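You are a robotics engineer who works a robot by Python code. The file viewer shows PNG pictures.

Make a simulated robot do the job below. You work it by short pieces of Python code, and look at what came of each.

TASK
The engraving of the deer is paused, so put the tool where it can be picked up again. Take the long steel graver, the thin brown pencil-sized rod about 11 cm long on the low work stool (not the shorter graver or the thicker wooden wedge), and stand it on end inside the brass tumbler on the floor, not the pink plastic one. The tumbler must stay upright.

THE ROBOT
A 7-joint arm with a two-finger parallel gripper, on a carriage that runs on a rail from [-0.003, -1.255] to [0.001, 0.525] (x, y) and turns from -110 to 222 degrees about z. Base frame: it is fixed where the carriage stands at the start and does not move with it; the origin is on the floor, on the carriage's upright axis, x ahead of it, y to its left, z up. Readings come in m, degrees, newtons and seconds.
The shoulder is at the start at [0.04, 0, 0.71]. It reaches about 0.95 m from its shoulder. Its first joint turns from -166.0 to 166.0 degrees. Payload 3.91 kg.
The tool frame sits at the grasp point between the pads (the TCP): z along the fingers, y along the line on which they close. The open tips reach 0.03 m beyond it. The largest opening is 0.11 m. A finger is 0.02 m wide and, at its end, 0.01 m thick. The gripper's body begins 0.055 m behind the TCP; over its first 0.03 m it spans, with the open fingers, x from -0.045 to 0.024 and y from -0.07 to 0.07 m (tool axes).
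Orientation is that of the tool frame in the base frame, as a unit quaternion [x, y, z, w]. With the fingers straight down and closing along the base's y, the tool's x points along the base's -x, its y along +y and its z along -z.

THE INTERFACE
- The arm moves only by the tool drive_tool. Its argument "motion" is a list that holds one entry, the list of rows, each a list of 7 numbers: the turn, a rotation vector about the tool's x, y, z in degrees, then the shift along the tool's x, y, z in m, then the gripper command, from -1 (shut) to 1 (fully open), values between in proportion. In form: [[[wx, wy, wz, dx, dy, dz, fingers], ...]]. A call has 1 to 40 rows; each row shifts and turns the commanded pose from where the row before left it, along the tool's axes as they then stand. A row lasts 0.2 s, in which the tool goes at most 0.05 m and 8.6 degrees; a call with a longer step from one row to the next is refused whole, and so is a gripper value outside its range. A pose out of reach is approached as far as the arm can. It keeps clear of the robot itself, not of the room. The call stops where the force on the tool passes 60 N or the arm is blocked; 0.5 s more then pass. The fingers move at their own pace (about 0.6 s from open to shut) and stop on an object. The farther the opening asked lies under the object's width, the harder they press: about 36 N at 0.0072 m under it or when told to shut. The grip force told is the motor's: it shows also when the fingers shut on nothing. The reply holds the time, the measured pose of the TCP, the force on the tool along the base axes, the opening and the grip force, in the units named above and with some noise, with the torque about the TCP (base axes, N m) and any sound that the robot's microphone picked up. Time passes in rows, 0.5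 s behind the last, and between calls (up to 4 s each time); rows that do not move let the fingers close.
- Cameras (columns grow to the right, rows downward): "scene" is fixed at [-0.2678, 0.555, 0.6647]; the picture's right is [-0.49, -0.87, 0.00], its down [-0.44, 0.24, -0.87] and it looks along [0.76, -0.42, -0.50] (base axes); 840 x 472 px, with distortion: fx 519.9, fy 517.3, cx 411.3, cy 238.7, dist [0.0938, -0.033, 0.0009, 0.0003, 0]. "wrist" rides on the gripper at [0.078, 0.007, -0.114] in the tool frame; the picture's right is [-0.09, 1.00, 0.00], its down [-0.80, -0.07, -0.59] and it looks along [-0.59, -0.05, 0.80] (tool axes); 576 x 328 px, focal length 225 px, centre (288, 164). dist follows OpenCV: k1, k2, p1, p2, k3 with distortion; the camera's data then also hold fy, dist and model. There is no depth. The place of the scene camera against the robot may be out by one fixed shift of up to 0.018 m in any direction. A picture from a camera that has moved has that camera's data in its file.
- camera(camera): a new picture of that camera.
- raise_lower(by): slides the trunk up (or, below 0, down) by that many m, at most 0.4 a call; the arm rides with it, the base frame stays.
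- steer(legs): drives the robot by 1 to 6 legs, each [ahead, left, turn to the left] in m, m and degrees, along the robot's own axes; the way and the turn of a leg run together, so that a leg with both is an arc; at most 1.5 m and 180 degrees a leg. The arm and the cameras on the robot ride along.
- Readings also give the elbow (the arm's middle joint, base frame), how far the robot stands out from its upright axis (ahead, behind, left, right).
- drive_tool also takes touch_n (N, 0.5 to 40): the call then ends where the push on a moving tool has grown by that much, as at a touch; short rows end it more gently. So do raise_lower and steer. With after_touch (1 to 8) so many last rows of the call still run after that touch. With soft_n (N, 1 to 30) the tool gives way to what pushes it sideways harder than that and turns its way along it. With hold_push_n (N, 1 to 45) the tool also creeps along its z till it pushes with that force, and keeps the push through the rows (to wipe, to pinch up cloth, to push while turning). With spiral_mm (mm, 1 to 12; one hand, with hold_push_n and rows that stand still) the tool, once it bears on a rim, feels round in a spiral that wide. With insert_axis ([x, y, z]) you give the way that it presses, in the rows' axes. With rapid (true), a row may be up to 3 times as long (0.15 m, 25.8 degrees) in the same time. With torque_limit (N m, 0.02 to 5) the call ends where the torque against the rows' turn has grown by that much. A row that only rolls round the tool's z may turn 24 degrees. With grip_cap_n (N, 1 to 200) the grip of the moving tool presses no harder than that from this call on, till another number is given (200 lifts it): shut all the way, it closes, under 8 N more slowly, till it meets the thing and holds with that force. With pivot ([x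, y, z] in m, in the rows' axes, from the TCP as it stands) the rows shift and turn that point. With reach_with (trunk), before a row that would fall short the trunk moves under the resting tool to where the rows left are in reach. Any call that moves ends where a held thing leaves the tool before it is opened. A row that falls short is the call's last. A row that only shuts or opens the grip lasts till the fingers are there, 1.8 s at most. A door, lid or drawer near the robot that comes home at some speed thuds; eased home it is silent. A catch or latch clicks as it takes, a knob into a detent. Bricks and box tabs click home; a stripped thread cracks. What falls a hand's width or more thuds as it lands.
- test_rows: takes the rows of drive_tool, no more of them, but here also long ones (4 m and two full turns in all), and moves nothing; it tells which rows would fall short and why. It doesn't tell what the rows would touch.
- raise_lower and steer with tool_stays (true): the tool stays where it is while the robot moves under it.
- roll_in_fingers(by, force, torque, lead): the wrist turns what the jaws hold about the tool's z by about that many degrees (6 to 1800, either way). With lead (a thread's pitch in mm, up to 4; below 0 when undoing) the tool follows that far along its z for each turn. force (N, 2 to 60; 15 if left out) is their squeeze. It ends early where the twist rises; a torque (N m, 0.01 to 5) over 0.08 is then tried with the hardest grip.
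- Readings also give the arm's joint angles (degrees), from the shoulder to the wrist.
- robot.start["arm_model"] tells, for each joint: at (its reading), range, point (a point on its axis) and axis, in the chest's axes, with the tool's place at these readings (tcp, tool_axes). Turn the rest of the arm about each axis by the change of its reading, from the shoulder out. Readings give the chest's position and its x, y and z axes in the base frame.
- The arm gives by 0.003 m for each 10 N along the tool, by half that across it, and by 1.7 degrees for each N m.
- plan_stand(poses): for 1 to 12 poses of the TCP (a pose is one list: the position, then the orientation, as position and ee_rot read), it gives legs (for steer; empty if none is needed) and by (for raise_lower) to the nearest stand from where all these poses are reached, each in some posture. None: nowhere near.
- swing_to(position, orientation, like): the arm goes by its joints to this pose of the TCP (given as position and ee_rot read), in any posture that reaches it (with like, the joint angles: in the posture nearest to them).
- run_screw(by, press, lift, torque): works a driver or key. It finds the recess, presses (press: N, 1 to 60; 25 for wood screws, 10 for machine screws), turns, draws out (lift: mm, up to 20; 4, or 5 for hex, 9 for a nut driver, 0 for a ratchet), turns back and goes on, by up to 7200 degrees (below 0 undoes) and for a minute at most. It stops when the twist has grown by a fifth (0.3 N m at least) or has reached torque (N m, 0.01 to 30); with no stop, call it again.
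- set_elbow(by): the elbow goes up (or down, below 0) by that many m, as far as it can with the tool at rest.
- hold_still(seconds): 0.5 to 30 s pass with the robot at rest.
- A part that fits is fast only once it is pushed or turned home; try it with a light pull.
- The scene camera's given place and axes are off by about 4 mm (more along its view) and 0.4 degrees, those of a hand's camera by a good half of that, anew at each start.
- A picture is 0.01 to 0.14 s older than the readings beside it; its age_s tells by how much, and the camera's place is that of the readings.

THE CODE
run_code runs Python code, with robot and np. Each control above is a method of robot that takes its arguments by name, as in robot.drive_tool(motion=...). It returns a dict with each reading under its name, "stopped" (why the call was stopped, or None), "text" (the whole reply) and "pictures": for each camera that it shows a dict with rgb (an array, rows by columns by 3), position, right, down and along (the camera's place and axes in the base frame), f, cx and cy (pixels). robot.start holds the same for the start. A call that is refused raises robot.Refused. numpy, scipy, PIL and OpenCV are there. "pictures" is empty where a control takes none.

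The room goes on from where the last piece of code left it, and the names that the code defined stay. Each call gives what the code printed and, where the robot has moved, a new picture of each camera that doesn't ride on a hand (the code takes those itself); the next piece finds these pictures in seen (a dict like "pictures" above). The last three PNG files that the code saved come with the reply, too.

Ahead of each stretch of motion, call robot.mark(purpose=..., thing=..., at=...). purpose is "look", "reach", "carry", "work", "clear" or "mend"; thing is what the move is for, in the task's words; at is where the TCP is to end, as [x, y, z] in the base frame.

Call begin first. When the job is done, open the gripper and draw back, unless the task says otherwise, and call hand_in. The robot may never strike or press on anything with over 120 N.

Request:
begin()

```text
The code runs in /workdir/runs/start0.
time_s: 0.0
position: [0.337, 0.4535, 0.462]
ee_rot: [0.001, 1.0, 0.0, 0.0]
contact_force: [0.0, -0.5, -0.2]
torque: [-0.02, -0.02, 0.04]
gripper_width: 0.1099
gripper_force: 0.1
joint angles: [-60.9, 47.5, -5.6, 97.7, 7.1, 35.1, 51.3]
elbow: [0.1904, 0.264, 0.9396]
trunk travel left (down, up): [-0.155, 0.435]
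robot x, y, heading: [0.0014, -0.0012, -0.0]
stands out: [0.396, 0.209, 0.735, 1.465]
chest position: [-0.0004, 0.0, 0.7103]
chest axes: [[1.0, 0.0, 0.0], [0.0, 1.0, 0.0], [0.0, 0.0, 1.0]]
at 0 s; pictures: scene
```

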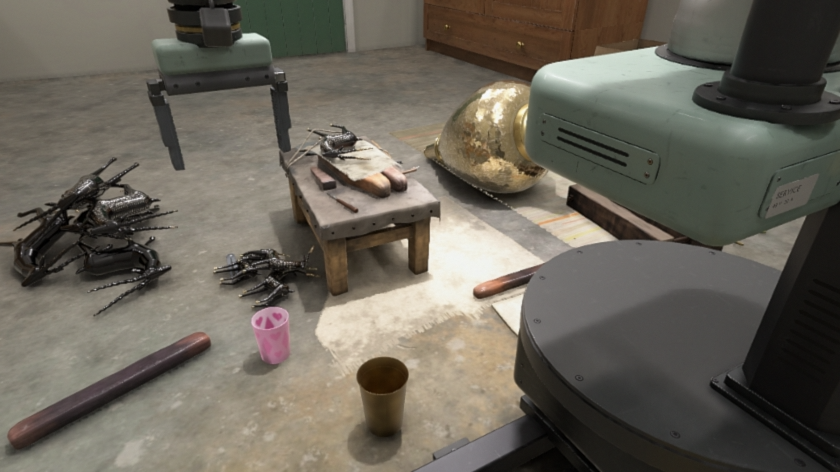

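```python
from PIL import Image
import cv2
print(robot.start.keys())
print(robot.start['arm_model'])
sc=robot.camera(camera='scene')['pictures']['scene']
wr=robot.camera(camera='wrist')['pictures']['wrist']
for p in (sc,wr):
    print({k:v for k,v in p.items() if k!='rgb'})
def crop(p,box,s,name):
    im=Image.fromarray(p['rgb']).crop(box)
    im=im.resize((im.width*s,im.height*s),Image.BICUBIC); im.save(name)
crop(sc,(260,110,460,260),6,'a.png')
crop(wr,(0,0,576,328),2,'b.png')
```

```text
dict_keys(['stopped', 'text', 'time_s', 'position', 'ee_rot', 'contact_force', 'torque', 'gripper_width', 'gripper_force', 'joint angles', 'elbow', 'trunk travel left (down, up)', 'robot x, y, heading', 'stands out', 'chest position', 'chest axes', 'pictures', 'arm_model'])
{'at': [-60.92, 47.48, -5.57, 97.72, 7.14, 35.14, 51.3], 'range': [[-164.0, 164.0], [-84.0, 118.0], [-147.0, 147.0], [2.0, 147.0], [-164.0, 164.0], [-115.0, 115.0], [-172.0, 172.0]], 'point': [[0.04, 0.0, -0.16], [0.04, 0.0, 0.0], [0.0808, 0.0734, 0.077], [0.1917, 0.2652, 0.2291], [0.2487, 0.3438, 0.1565], [0.3367, 0.4538, -0.0437], [0.3367, 0.4538, -0.1137]], 'axis': [[0.0, 0.0, -1.0], [-0.8739, 0.486, 0.0], [0.3582, 0.6441, 0.6758], [-0.838, 0.541, -0.0715], [0.3598, 0.4492, -0.8177], [-0.7805, 0.6252, 0.0], [0.0, 0.0, -1.0]], 'slides': [False, False, False, False, False, False, False], 'tcp': [0.3367, 0.4538, -0.2487], 'tool_axes': [[-1.0, -0.0001, 0.0], [-0.0001, 1.0, 0.0], [0.0, 0.0, -1.0]]}
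{'position': array([-0.2678,  0.555 ,  0.6647]), 'right': array([-0.4888, -0.8724,  0.    ]), 'down': array([-0.4362,  0.2444, -0.866 ]), 'along': array([ 0.7555, -0.4233, -0.5   ]), 'f': 519.9, 'cx': 411.3, 'cy': 238.7, 'fy': 517.3, 'dist': array([ 0.0938, -0.033 ,  0.0009,  0.0003,  0.    ]), 'model': 'radial', 'age_s': 0.114}
{'position': array([0.2601, 0.4594, 0.5756]), 'right': array([8.830e-02, 9.961e-01, 5.000e-04]), 'down': array([ 0.8015, -0.0713,  0.5938]), 'along': array([ 0.5915, -0.0521, -0.8046]), 'f': 225.3, 'cx': 288.0, 'cy': 164.0, 'age_s': 0.049}
at 0 s; pictures: a.png, b.png
```

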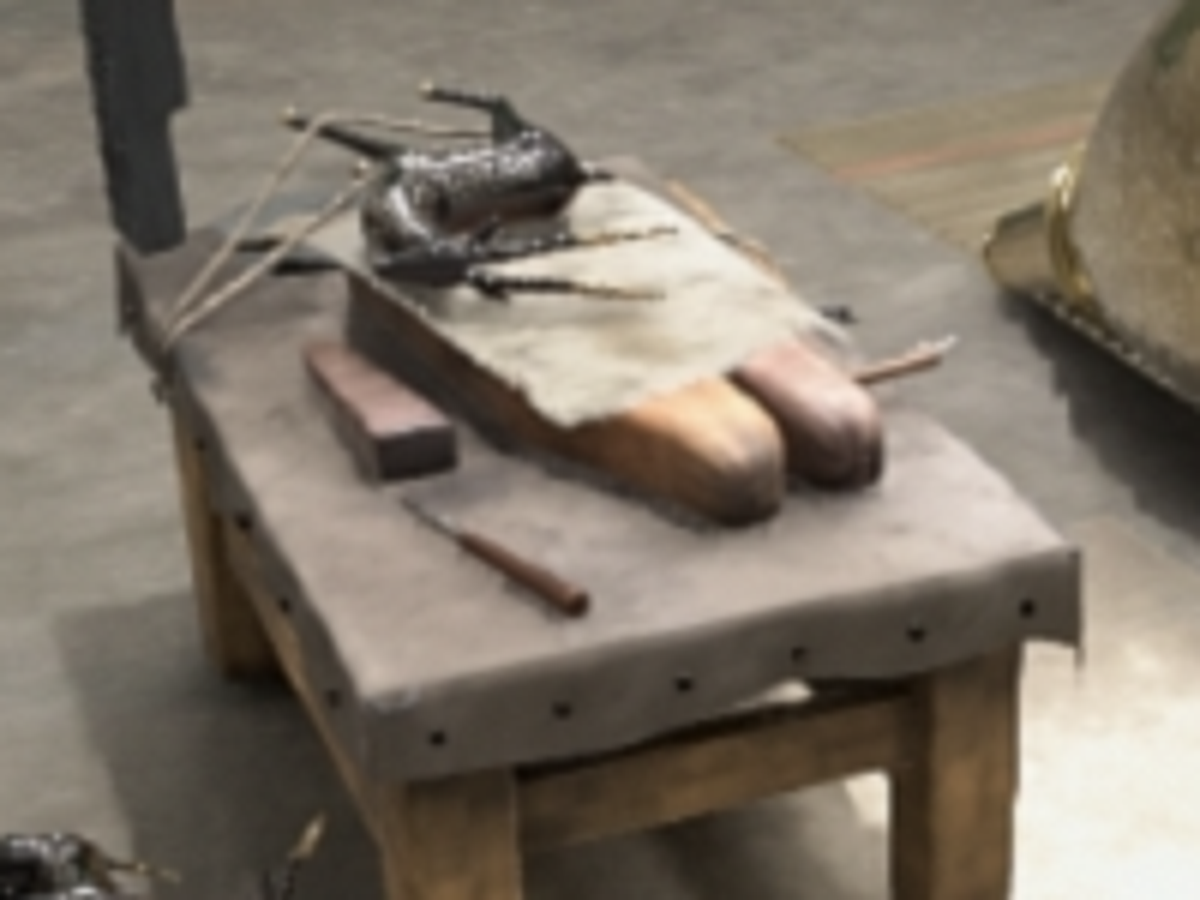

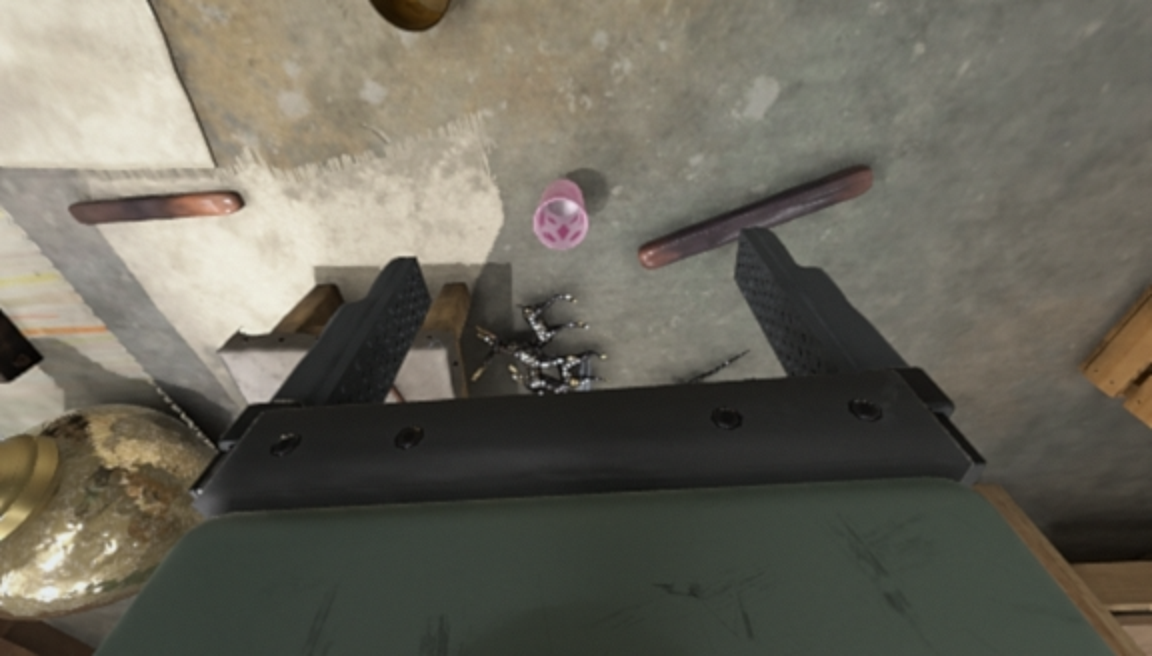

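```python
from scipy.spatial.transform import Rotation as R
def ray(p,u,v):
    f=p['f'];fy=p.get('fy',f)
    if 'dist' in p:
        K=np.array([[f,0,p['cx']],[0,fy,p['cy']],[0,0,1.]])
        x,y=cv2.undistortPoints(np.array([[[u,v]]],float),K,np.array(p['dist']))[0,0]
    else: x,y=(u-p['cx'])/f,(v-p['cy'])/fy
    d=np.array(p['along'])+x*np.array(p['right'])+y*np.array(p['down'])
    return np.array(p['position']),d/np.linalg.norm(d)
def onz(p,u,v,z):
    o,d=ray(p,u,v); return o+d*(z-o[2])/d[2]
def tri(*rays):
    A=np.zeros((3,3));b=np.zeros(3)
    for o,d in rays:
        M=np.eye(3)-np.outer(d,d);A+=M;b+=M@o
    x=np.linalg.solve(A,b)
    return x,[float(np.linalg.norm(np.cross(x-o,d))) for o,d in rays]
def proj(p,X):
    X=np.atleast_2d(X)-np.array(p['position'])
    z=X@p['along'];x=X@p['right']/z;y=X@p['down']/z
    if 'dist' in p:
        k1,k2,p1,p2,k3=p['dist'];r2=x*x+y*y;k=1+k1*r2+k2*r2**2
        x,y=x*k+2*p1*x*y+p2*(r2+2*x*x),y*k+p1*(r2+2*y*y)+2*p2*x*y
    return np.c_[p['cx']+p['f']*x,p['cy']+p.get('fy',p['f'])*y]
np.set_printoptions(precision=4,suppress=True)
sc0,wr0=sc,wr
print('pink rim',tri(ray(sc,270,319),ray(wr,280.5,111.5)))
print('stool corner FL',tri(ray(sc,260+365/6,110+705/6),ray(wr,447/2,348/2)))
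print('stool corner FR',tri(ray(sc,260+1075/6,110+548/6),ray(wr,219/2,350/2)))
print('stool foot',onz(sc,333,296,0),onz(sc,416,274,0))
for z in (0.18,0.19,0.2,0.21):
    a=onz(sc,260+578/6,110+603/6,z);b=onz(sc,260+405/6,110+500/6,z);print(z,a,b,np.linalg.norm(a-b))
crop(sc,(330,340,440,450),8,'a.png')
crop(wr,(160,0,320,130),6,'b.png')
crop(wr,(90,120,270,220),6,'c.png')
```

```text
pink rim (array([0.4616, 0.423 , 0.1019]), [0.001955870053174474, 0.0019558700531746324])
stool corner FL (array([0.5506, 0.2915, 0.2004]), [0.00350889274181869, 0.0035088927418187787])
stool corner FR (array([0.5332, 0.0447, 0.2008]), [0.0045412075945716725, 0.0045412075945717185])
stool foot [0.6035 0.2588 0.    ] [0.5898 0.0622 0.    ]
0.18 [0.6215 0.1863 0.18  ] [0.7287 0.2072 0.18  ] 0.10919397263750898
0.19 [0.6032 0.1939 0.19  ] [0.7082 0.2143 0.19  ] 0.10694115702707983
0.2 [0.5848 0.2015 0.2   ] [0.6876 0.2215 0.2   ] 0.10468834141665026
0.21 [0.5665 0.2091 0.21  ] [0.667  0.2287 0.21  ] 0.10243552580622112
at 0 s; pictures: a.png, b.png, c.png
```

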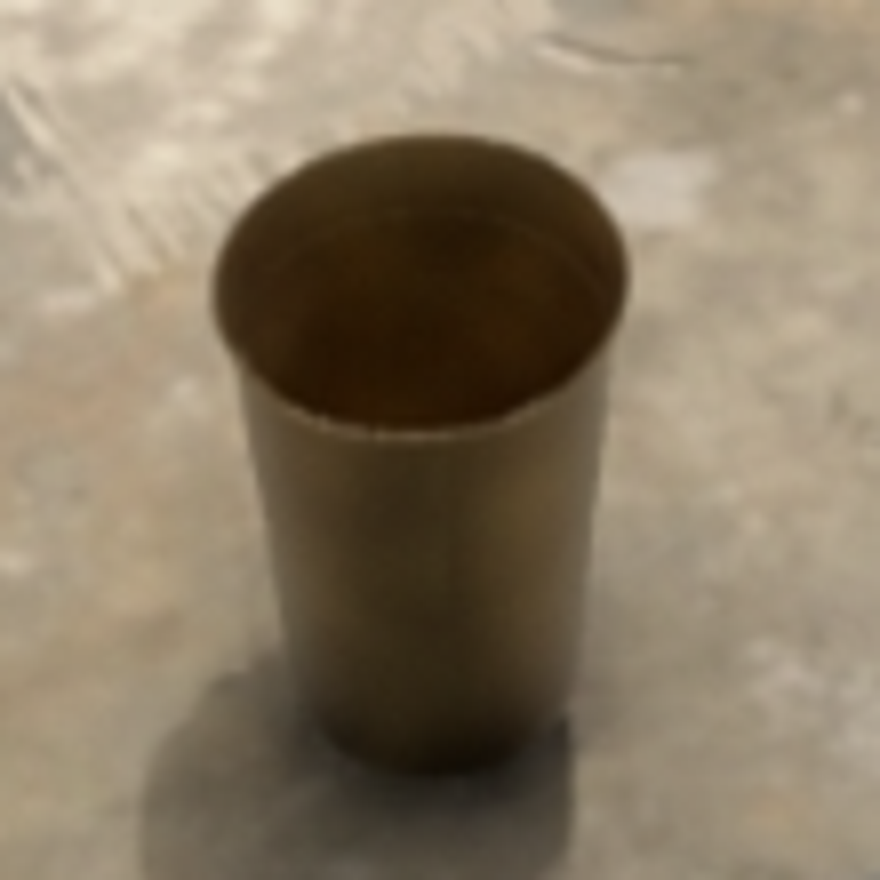

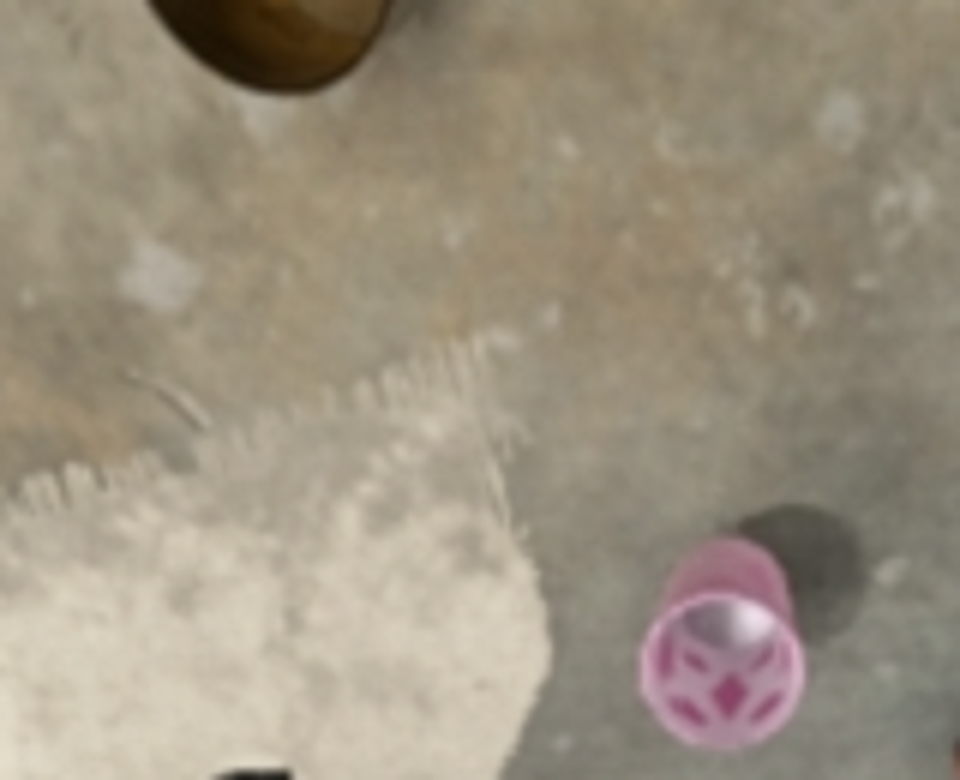

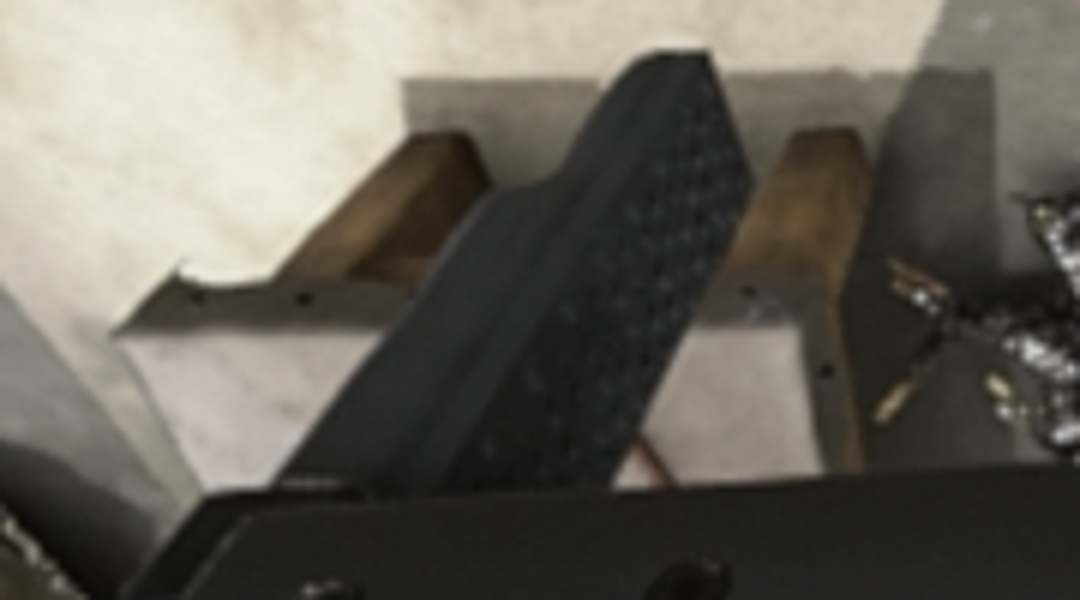

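```python
from scipy.optimize import least_squares
rim_s=[(330+x/8-.5,340+y/8-.5) for x,y in [(214,295),(240,220),(310,160),(430,133),(540,155),(605,210),(630,275),(605,350),(520,415),(410,436),(300,412),(240,360)]]
rim_w=[(160+x/6-.5,y/6-.5) for x,y in [(148,2),(180,42),(230,80),(285,94),(340,78),(375,42),(391,4)]]
base_s=[(330+x/8-.5,340+y/8-.5) for x,y in [(330,735),(380,765),(435,774),(500,760),(550,725)]]
def fitc(P):
    P=np.array(P)[:,:2]
    r=least_squares(lambda q:np.linalg.norm(P-q[:2],axis=1)-q[2],np.r_[P.mean(0),.03]);return r.x,np.abs(r.fun).max()
for z in (.08,.09,.1,.11,.12,.13):
    print(z,fitc([onz(sc,*q,z) for q in rim_s]),fitc([onz(wr,*q,z) for q in rim_w]))
print(fitc([onz(sc,*q,0) for q in base_s]))
# floor features
print(onz(sc,330+660/8,340+200/8,0),onz(wr,160+158/6,278/6,0))
print(onz(sc,330+545/8,340+45/8,0),onz(wr,160+205/6,425/6,0))
print(robot.start['text'])
```

```text
0.08 (array([0.2717, 0.3039, 0.0398]), np.float64(0.0005053556670586087)) (array([0.2328, 0.313 , 0.0399]), np.float64(0.00020030683309887887))
0.09 (array([0.2624, 0.3082, 0.0391]), np.float64(0.0004967126766381655)) (array([0.2334, 0.316 , 0.0391]), np.float64(0.0001962615152551056))
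0.1 (array([0.2532, 0.3125, 0.0385]), np.float64(0.0004880696862308506)) (array([0.2339, 0.3189, 0.0383]), np.float64(0.00019221988599101014))
0.11 (array([0.244 , 0.3168, 0.0378]), np.float64(0.0004794266959158647)) (array([0.2345, 0.3219, 0.0375]), np.float64(0.0001881782567727877))
0.12 (array([0.2348, 0.3211, 0.0371]), np.float64(0.0004707837054992378)) (array([0.235 , 0.3248, 0.0367]), np.float64(0.00018413662753394983))
0.13 (array([0.2255, 0.3254, 0.0364]), np.float64(0.0004621407151417581)) (array([0.2356, 0.3278, 0.0359]), np.float64(0.00018009499824934994))
(array([0.2524, 0.312 , 0.0274]), np.float64(5.009479596438521e-05))
[0.3392 0.2125 0.    ] [0.3288 0.2197 0.    ]
[0.3968 0.211  0.    ] [0.3825 0.2197 0.    ]
time_s: 0.0
position: [0.337, 0.4535, 0.462]
ee_rot: [0.001, 1.0, 0.0, 0.0]
contact_force: [0.0, -0.5, -0.2]
torque: [-0.02, -0.02, 0.04]
gripper_width: 0.1099
gripper_force: 0.1
joint angles: [-60.9, 47.5, -5.6, 97.7, 7.1, 35.1, 51.3]
elbow: [0.1904, 0.264, 0.9396]
trunk travel left (down, up): [-0.155, 0.435]
robot x, y, heading: [0.0014, -0.0012, -0.0]
stands out: [0.396, 0.209, 0.735, 1.465]
chest position: [-0.0004, 0.0, 0.7103]
chest axes: [[1.0, 0.0, 0.0], [0.0, 1.0, 0.0], [0.0, 0.0, 1.0]]
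at 0 s; pictures: none, as the robot has not moved
```

```python
def avgpic(name,n=6):
    ps=[robot.camera(camera=name)['pictures'][name] for _ in range(n)]
    p=dict(ps[-1]);p['rgb']=np.mean([q['rgb'].astype(float) for q in ps],0).round().astype(np.uint8)
    for k in ('position','right','down','along'): p[k]=np.mean([q[k] for q in ps],0)
    return p
sc0=avgpic('scene');wr0=avgpic('wrist')
from PIL import ImageDraw
def show(p,box,s,name,pts=None,gamma=1.0,lines=None):
    a=(255*(p['rgb']/255.)**gamma).astype(np.uint8)
    im=Image.fromarray(a).crop(box); im=im.resize((im.width*s,im.height*s),Image.BICUBIC)
    d=ImageDraw.Draw(im)
    f=lambda X:[((u+.5-box[0])*s,(v+.5-box[1])*s) for u,v in proj(p,np.array(X))]
    if pts is not None:
        for x,y in f(pts): d.ellipse((x-2,y-2,x+2,y+2),fill=(0,255,0))
    for L in lines or []: d.line(f(L),fill=(0,255,255))
    im.save(name)
P0=np.array(robot.start['position']);R0=R.from_quat(robot.start['ee_rot'])
tips=np.array([[x,s*y,0.03] for s in(1,-1) for y in(.055,.065) for x in(-.01,.01)])
show(sc0,(130,50,310,185),6,'a.png',P0+R0.apply(tips),0.7)
show(wr0,(130,110,460,220),4,'b.png',P0+R0.apply(tips),0.5)
def ori(alpha,yaw):
    return R.from_euler('z',yaw,degrees=True)*R.from_euler('y',-alpha,degrees=True)*R.from_quat([0,1,0,0])
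def rows_from(P,Q,poses):
    rows=[]
    for p,q,g in poses:
        rows.append([*map(float,(Q.inv()*q).as_rotvec(degrees=True)),*map(float,Q.inv().apply(np.array(p)-P)),float(g)])
        P,Q=np.array(p),q
    return rows
print(ori(40,11).as_matrix())
rr=rows_from(P0,R0,[((.49,.195,.33),ori(38,11),0),((.57,.21,.23),ori(38,11),0),((.55,.21,.36),ori(38,11),0),((.24,.32,.26),ori(-40,11),0),((.24,.32,.125),ori(-40,11),0)])
print(robot.test_rows(motion=[rr])['text'])
```

```text
[[-0.752  -0.1908  0.631 ]
 [-0.1462  0.9816  0.1226]
 [-0.6428  0.     -0.766 ]]
every row is in reach
at 0 s; pictures: scene, a.png, b.png
```

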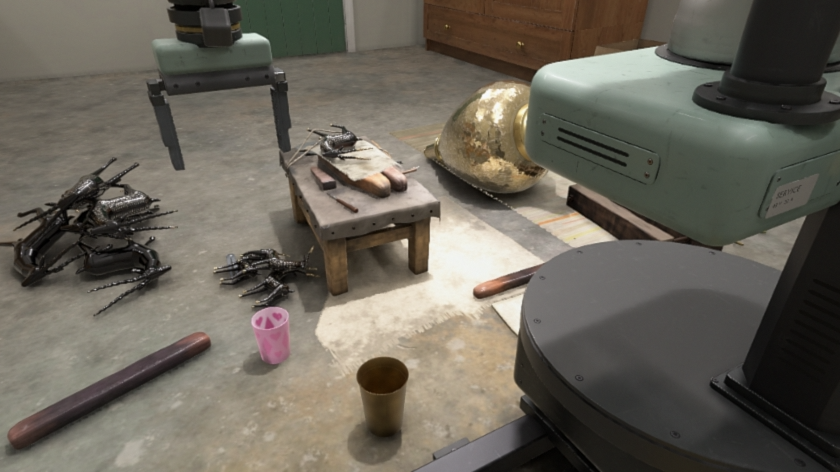

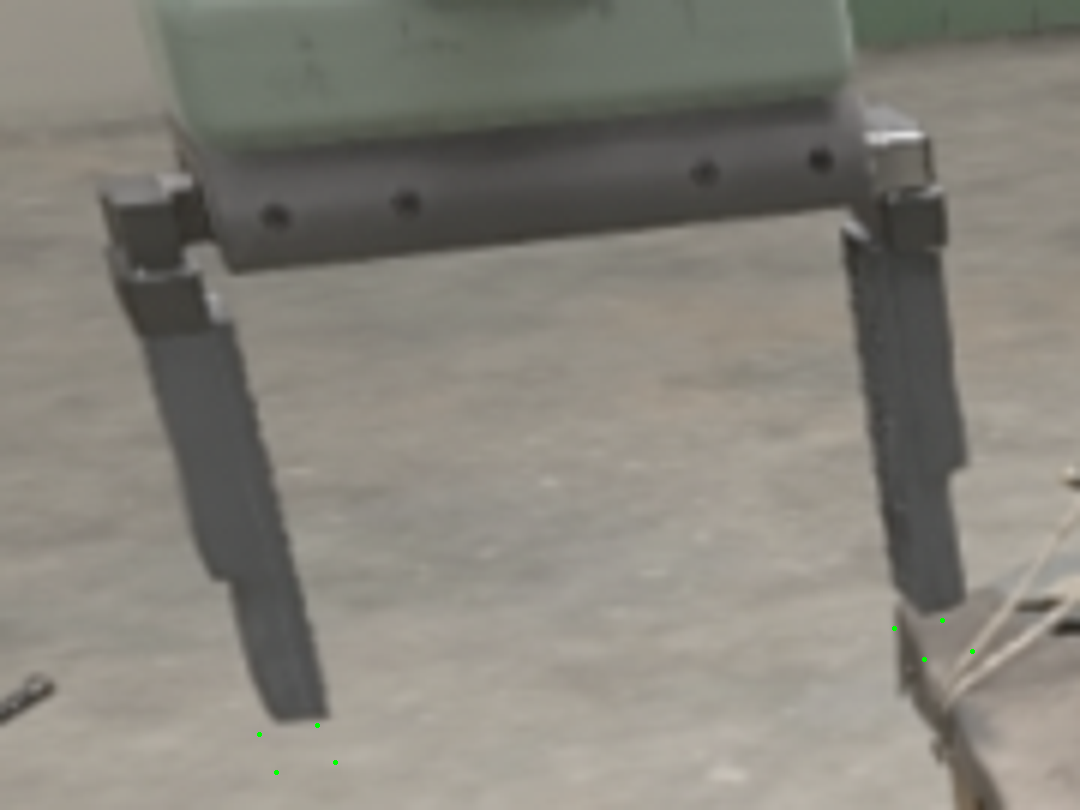

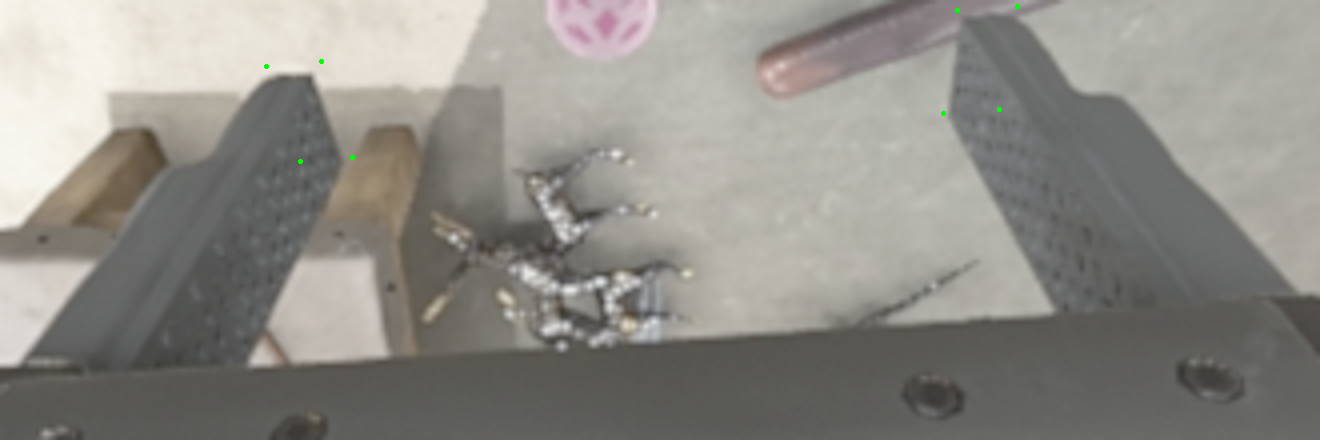

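```python
from scipy.spatial.transform import Slerp
from scipy.interpolate import CubicSpline
cur={'P':P0.copy(),'Q':R0,'g':1.0}
def gw(w): return w/0.11*2-1
def ease(t): return 0.5-0.5*np.cos(np.pi*t)
def line(p,q,g,n):
    S=Slerp([0,1],R.concatenate([cur['Q'],q]));p=np.array(p)
    return [(cur['P']+(p-cur['P'])*s,S(s),cur['g']+(g-cur['g'])*s) for s in ease(np.arange(1,n+1)/n)]
def go(poses,**kw):
    global last
    rows=rows_from(cur['P'],cur['Q'],poses)
    last=robot.drive_tool(motion=[rows],**kw)
    print(last['text'])
    if last['stopped']:
        cur.update(P=np.array(last['position']),Q=R.from_quat(last['ee_rot']),g=poses[-1][2])
    else: cur.update(P=np.array(poses[-1][0]),Q=poses[-1][1],g=poses[-1][2])
    return last
pre=[0.505,0.197,0.345]
robot.mark(purpose='reach',thing='long steel graver',at=pre)
go(line(pre,ori(38,11),gw(0.045),12))
wr1=avgpic('wrist');sc1=avgpic('scene')
show(wr1,(0,0,576,230),3,'a.png')
```

```text
time_s: 2.8
position: [0.5044, 0.1963, 0.3467]
ee_rot: [-0.091, 0.941, 0.034, 0.325]
contact_force: [-1.0, -0.3, -0.1]
torque: [-0.01, 0.0, 0.03]
gripper_width: 0.046
gripper_force: 0.0
joint angles: [-51.8, 65.1, -26.2, 120.7, -4.3, -36.2, 40.2]
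elbow: [0.2758, 0.2699, 0.8395]
joints allow a turn about the tool's z of: [270.0, -170.0]
trunk travel left (down, up): [-0.155, 0.435]
robot x, y, heading: [0.0013, -0.0012, -0.0]
stands out: [0.536, 0.209, 0.735, 1.465]
chest position: [0.0007, 0.0004, 0.7096]
chest axes: [[1.0, 0.0, 0.0], [0.0, 1.0, 0.0], [0.0, 0.0, 1.0]]
at 3 s; pictures: scene, a.png
```

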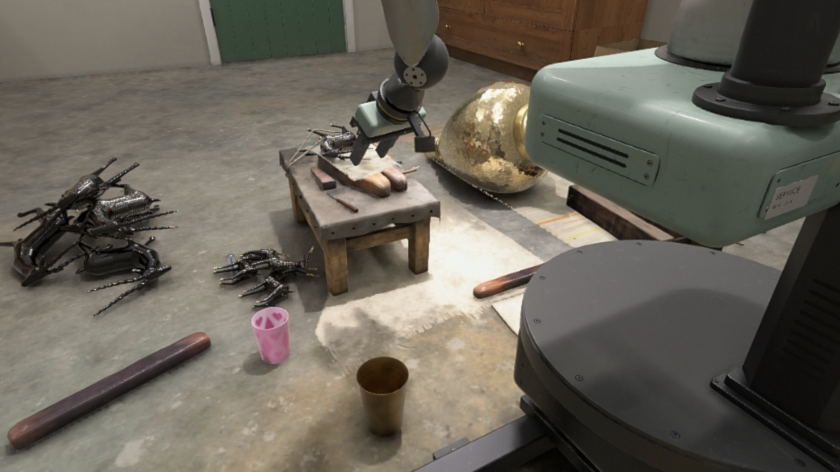

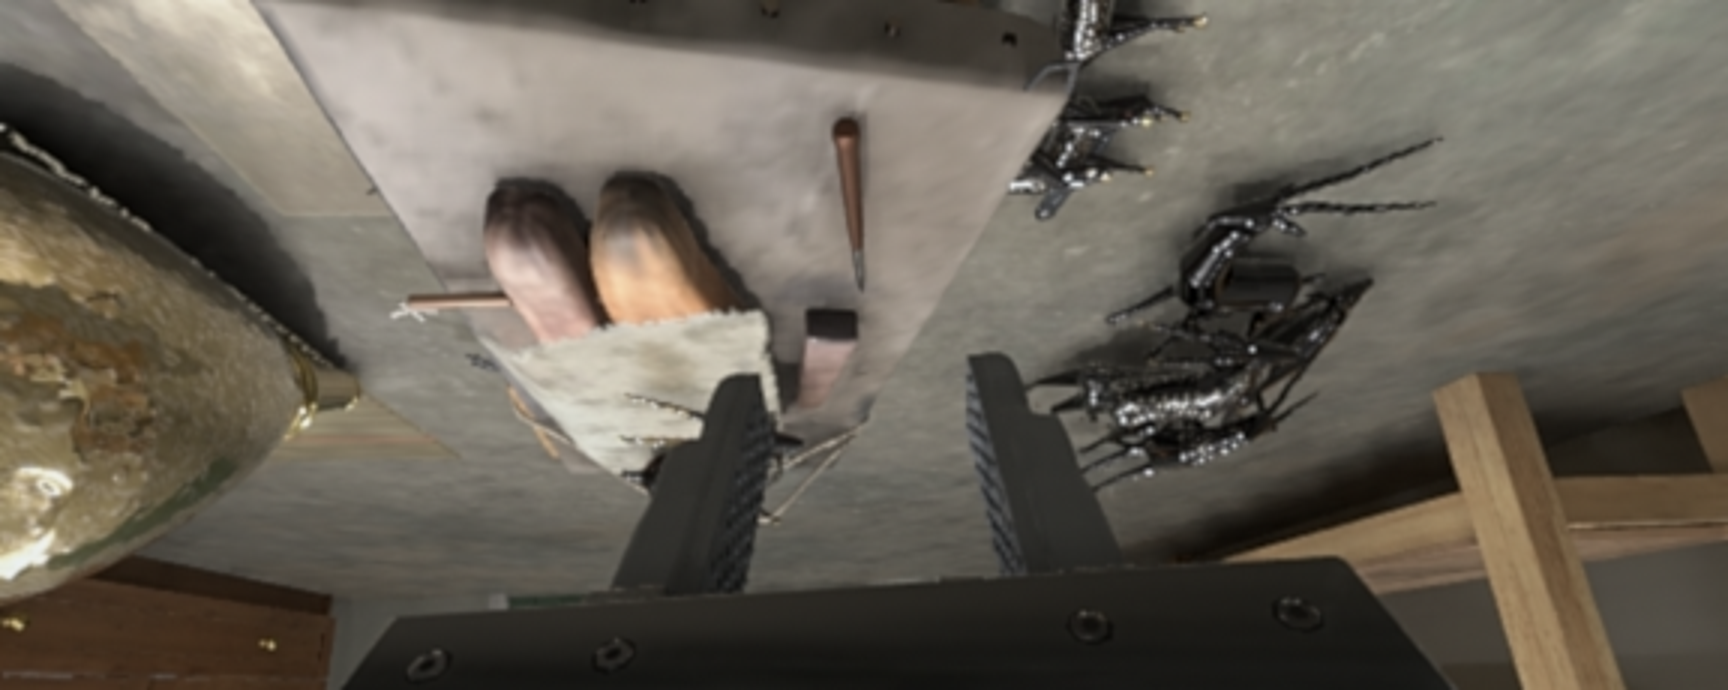

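```python
show(wr1,(200,0,380,125),7,'a.png',gamma=.8)
show(sc0,(310,180,390,245),14,'b.png',gamma=.8)
show(wr1,(110,70,220,170),9,'c.png',gamma=.9)
```

```text
at 3 s; pictures: a.png, b.png, c.png
```

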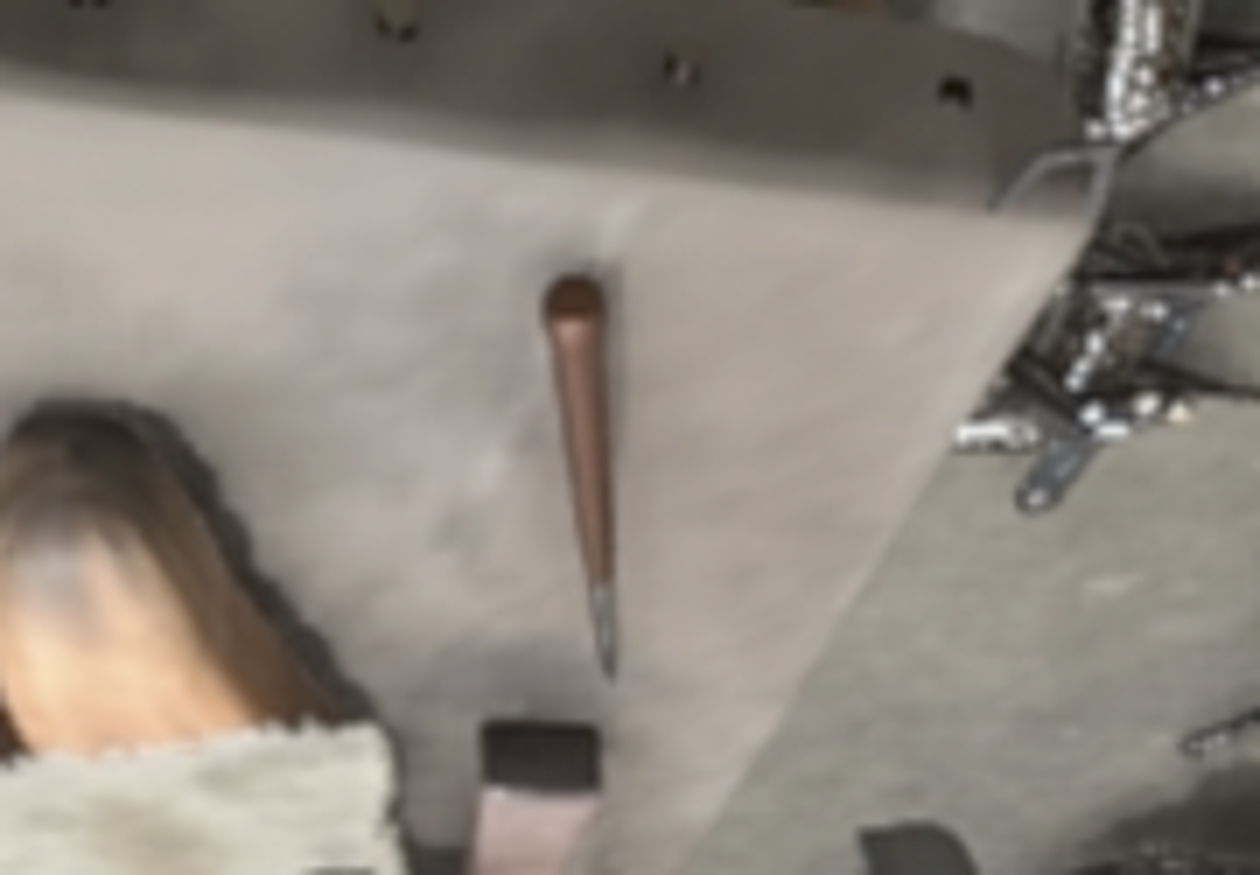

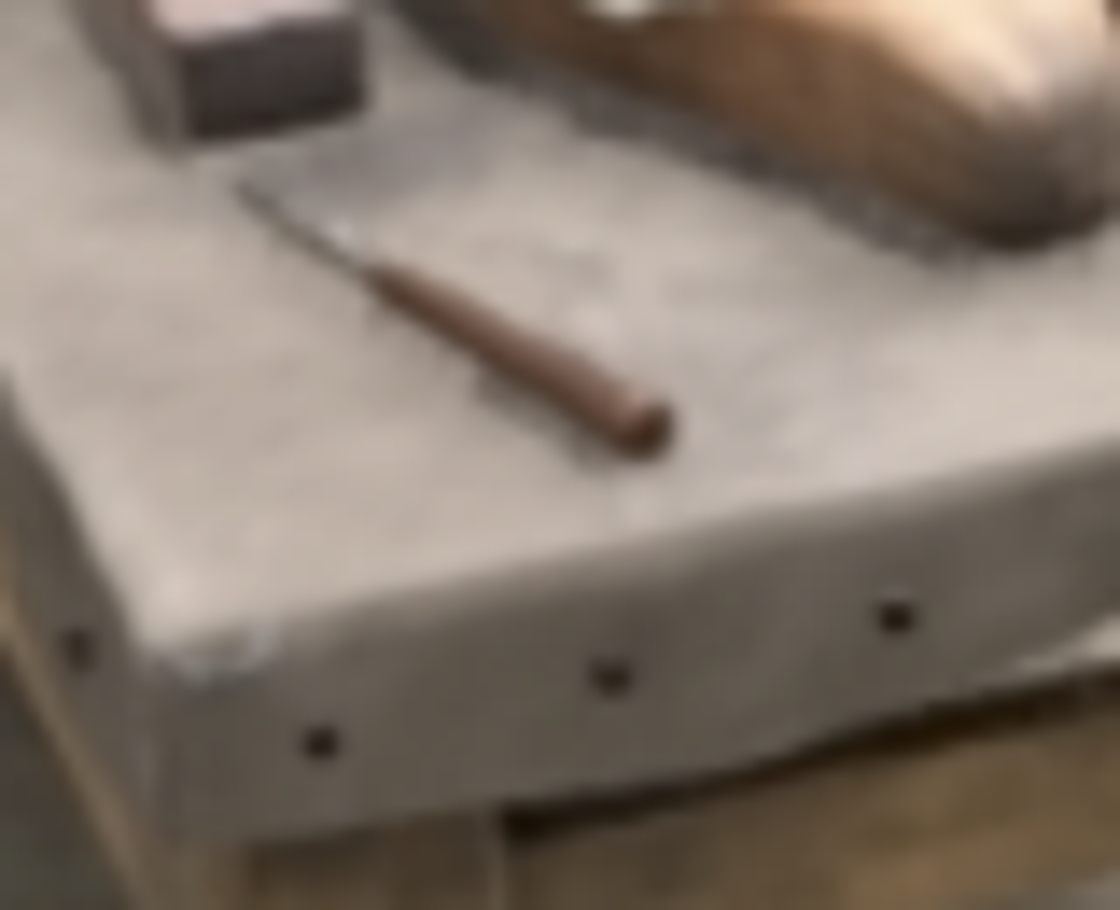

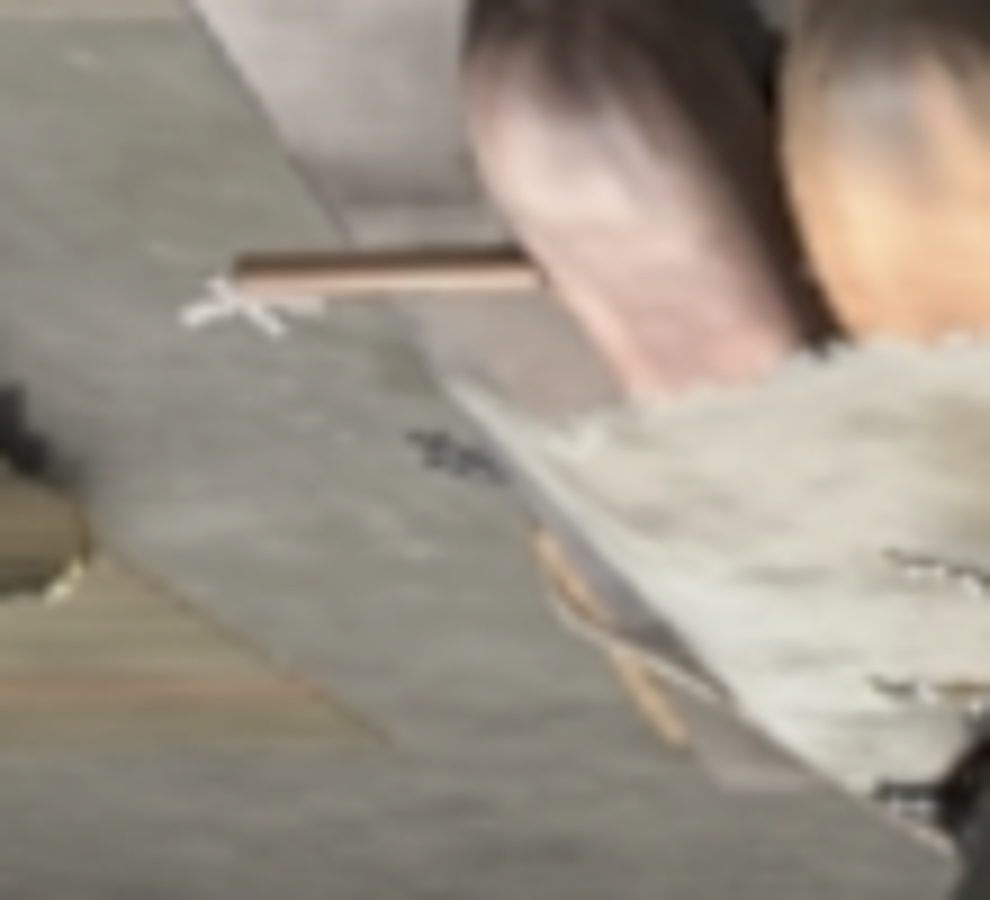

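```python
A=lambda x,y:(200+x/7-.5,y/7-.5)
B=lambda x,y:(310+x/14-.5,180+y/14-.5)
C=lambda x,y:(90+x/6-.5,120+y/6-.5)
D=lambda x,y:(260+x/6-.5,110+y/6-.5)
E=lambda x,y:(110+x/9-.5,70+y/9-.5)
obs={
'n1':[('s',B(320,743)),('w1',A(955,93)),('w0',C(748,291))],
'n2':[('s',B(610,677)),('w1',A(681,69))],
'n3':[('s',B(896,617)),('w1',A(397,22))],
'n5':[('s',D(916,633)),('w0',C(303,299))],
'n6':[('s',D(1027,608)),('w0',C(196,298))],
'ns':[('s',B(78,650)),('w0',C(826,370))],
'butt':[('s',B(648,432)),('w1',A(574,298))],
'ferr':[('s',B(372,273)),('w1',A(601,585))],
'tip':[('s',B(236,187)),('w1',A(611,684))],
'wd1':[('s',B(183,142)),('w1',A(599,724))],
'wd2':[('s',B(365,108)),('w1',A(483,720))],
'wd3':[('s',B(180,46)),('w1',A(599,791))],
'other':[('s',D(940,355)),('w1',E(232,275))],
'sh1':[('s',D(670,186)),('w1',E(682,742))],
'pink':[('s',(269.7,318.7)),('w0',(160+722/6-.5,670/6-.5))],
'f1':[('s',(330+660/8-.5,340+200/8-.5)),('w0',(160+158/6-.5,278/6-.5))],
'f2':[('s',(330+540/8-.5,340+42/8-.5)),('w0',(160+205/6-.5,425/6-.5))],
}
cams={'s':sc0,'w0':wr0,'w1':wr1}
def adj(p,t,w):
    q=dict(p);r=R.from_rotvec(w);q['position']=p['position']+t
    for k in('right','down','along'):q[k]=r.apply(p[k])
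    return q
def adjl(p,t,w):
    M=np.c_[p['right'],p['down'],p['along']];return adj(p,M@t,M@w)
def getc(x): return {k:(adj(p,x[:3],x[3:6]) if k=='s' else adjl(p,x[6:9],x[9:12])) for k,p in cams.items()}
def BA():
    names=list(obs)
    X0=np.array([tri(*[ray(cams[c],*uv) for c,uv in obs[n]])[0] for n in names])
    def res(x):
        cs=getc(x);r=[x[:3]/.011,x[3:6]/.005,x[6:9]/.002,x[9:12]/.003]
        cx,cy,h,rr,rb=x[12:17]
        for n,X in zip(names,x[17:].reshape(-1,3)):
            for c,uv in obs[n]: r.append((proj(cs[c],X)[0]-uv)/.5)
            if n in('f1','f2'): r.append([X[2]/.001])
        r.append([(np.linalg.norm(onz(cs['s'],*q,h)[:2]-[cx,cy])-rr)/.001 for q in rim_s])
        r.append([(np.linalg.norm(onz(cs['w0'],*q,h)[:2]-[cx,cy])-rr)/.001 for q in rim_w])
        r.append([(np.linalg.norm(onz(cs['s'],*q,0)[:2]-[cx,cy])-rb)/.001 for q in base_s])
        return np.concatenate(r)
    s=least_squares(res,np.r_[np.zeros(12),.24,.32,.1,.038,.027,X0.ravel()],loss='soft_l1',x_scale=.01)
    print(s.cost,s.x[:12],'tumbler',s.x[12:17])
    pts=dict(zip(names,s.x[17:].reshape(-1,3)))
    for n in names: print(n,pts[n])
    return s.x,pts
xb,pts=BA()
d=pts['tip']-pts['butt'];print(np.linalg.norm(d),np.degrees(np.arctan2(d[1],d[0])))
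print('butt dia',62/7/225*((pts['butt']-wr1['position'])@wr1['along']),'mid dia',46/7/225*((pts['butt']+.3*d-wr1['position'])@wr1['along']))
```

```text
5.773726506562233 [-0.0105  0.0024 -0.0053  0.0011  0.0006  0.0011  0.0001 -0.     -0.0006
 -0.0005 -0.     -0.0001] tumbler [0.2344 0.3197 0.1029 0.0378 0.0245]
n1 [0.5556 0.2651 0.1694]
n2 [0.5557 0.2224 0.1683]
n3 [0.5514 0.1802 0.1686]
n5 [0.5434 0.0963 0.1703]
n6 [0.5397 0.0552 0.1705]
ns [0.5966 0.2847 0.1695]
butt [0.5733 0.2067 0.1946]
ferr [0.6467 0.2192 0.1928]
tip [0.6833 0.2258 0.1925]
wd1 [0.705  0.2257 0.1902]
wd2 [0.7001 0.198  0.1922]
wd3 [0.7057 0.2248 0.2068]
other [0.6668 0.0169 0.2114]
sh1 [ 0.9424 -0.0017  0.1898]
pink [0.4695 0.4219 0.082 ]
f1 [ 0.3268  0.2187 -0.0007]
f2 [0.3819 0.219  0.0004]
0.11169575185773258 9.849380237619084
butt dia 0.009610075375472463 mid dia 0.008076977921088576
at 3 s; pictures: none, as the robot has not moved
```

```python
u=d/np.linalg.norm(d);Qg=ori(38,9.9)
corner_t=np.array([0.01,0,0.03])
cg=pts['butt']+0.017*u;cg[2]=0.191
Pg=cg-Qg.apply(corner_t);print(Pg)
robot.mark(purpose='reach',thing='long steel graver',at=Pg.tolist())
go(line(Pg+[-0.008,-0.0014,0.022],Qg,gw(0.032),8))
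wr2=avgpic('wrist');sc2=avgpic('scene')
show(wr2,(220,50,360,170),8,'a.png',[pts['butt'],pts['ferr'],pts['tip'],pts['wd1'],pts['wd2'],pts['wd3']],gamma=.8)
show(wr2,(0,0,576,230),3,'b.png',[pts[k] for k in('n1','n2','n3','n5')],gamma=.8)
show(sc2,(300,140,420,245),8,'c.png',gamma=.8)
```

```text
[0.5796 0.2077 0.2208]
time_s: 4.7
position: [0.5714, 0.208, 0.2427]
ee_rot: [-0.084, 0.942, 0.03, 0.323]
contact_force: [-0.7, -1.4, -0.4]
torque: [-0.03, -0.01, -0.01]
gripper_width: 0.0318
gripper_force: 0.1
joint angles: [-45.9, 81.4, -24.2, 98.1, -2.9, -30.3, 41.5]
elbow: [0.3169, 0.2639, 0.7292]
joints allow a turn about the tool's z of: [270.0, -130.0]
trunk travel left (down, up): [-0.155, 0.435]
robot x, y, heading: [0.0014, -0.0012, -0.0]
stands out: [0.601, 0.209, 0.735, 1.465]
chest position: [0.0001, -0.0008, 0.7104]
chest axes: [[1.0, 0.0, 0.0], [0.0, 1.0, 0.0], [0.0, 0.0, 1.0]]
at 5 s; pictures: scene, a.png, b.png, c.png
```

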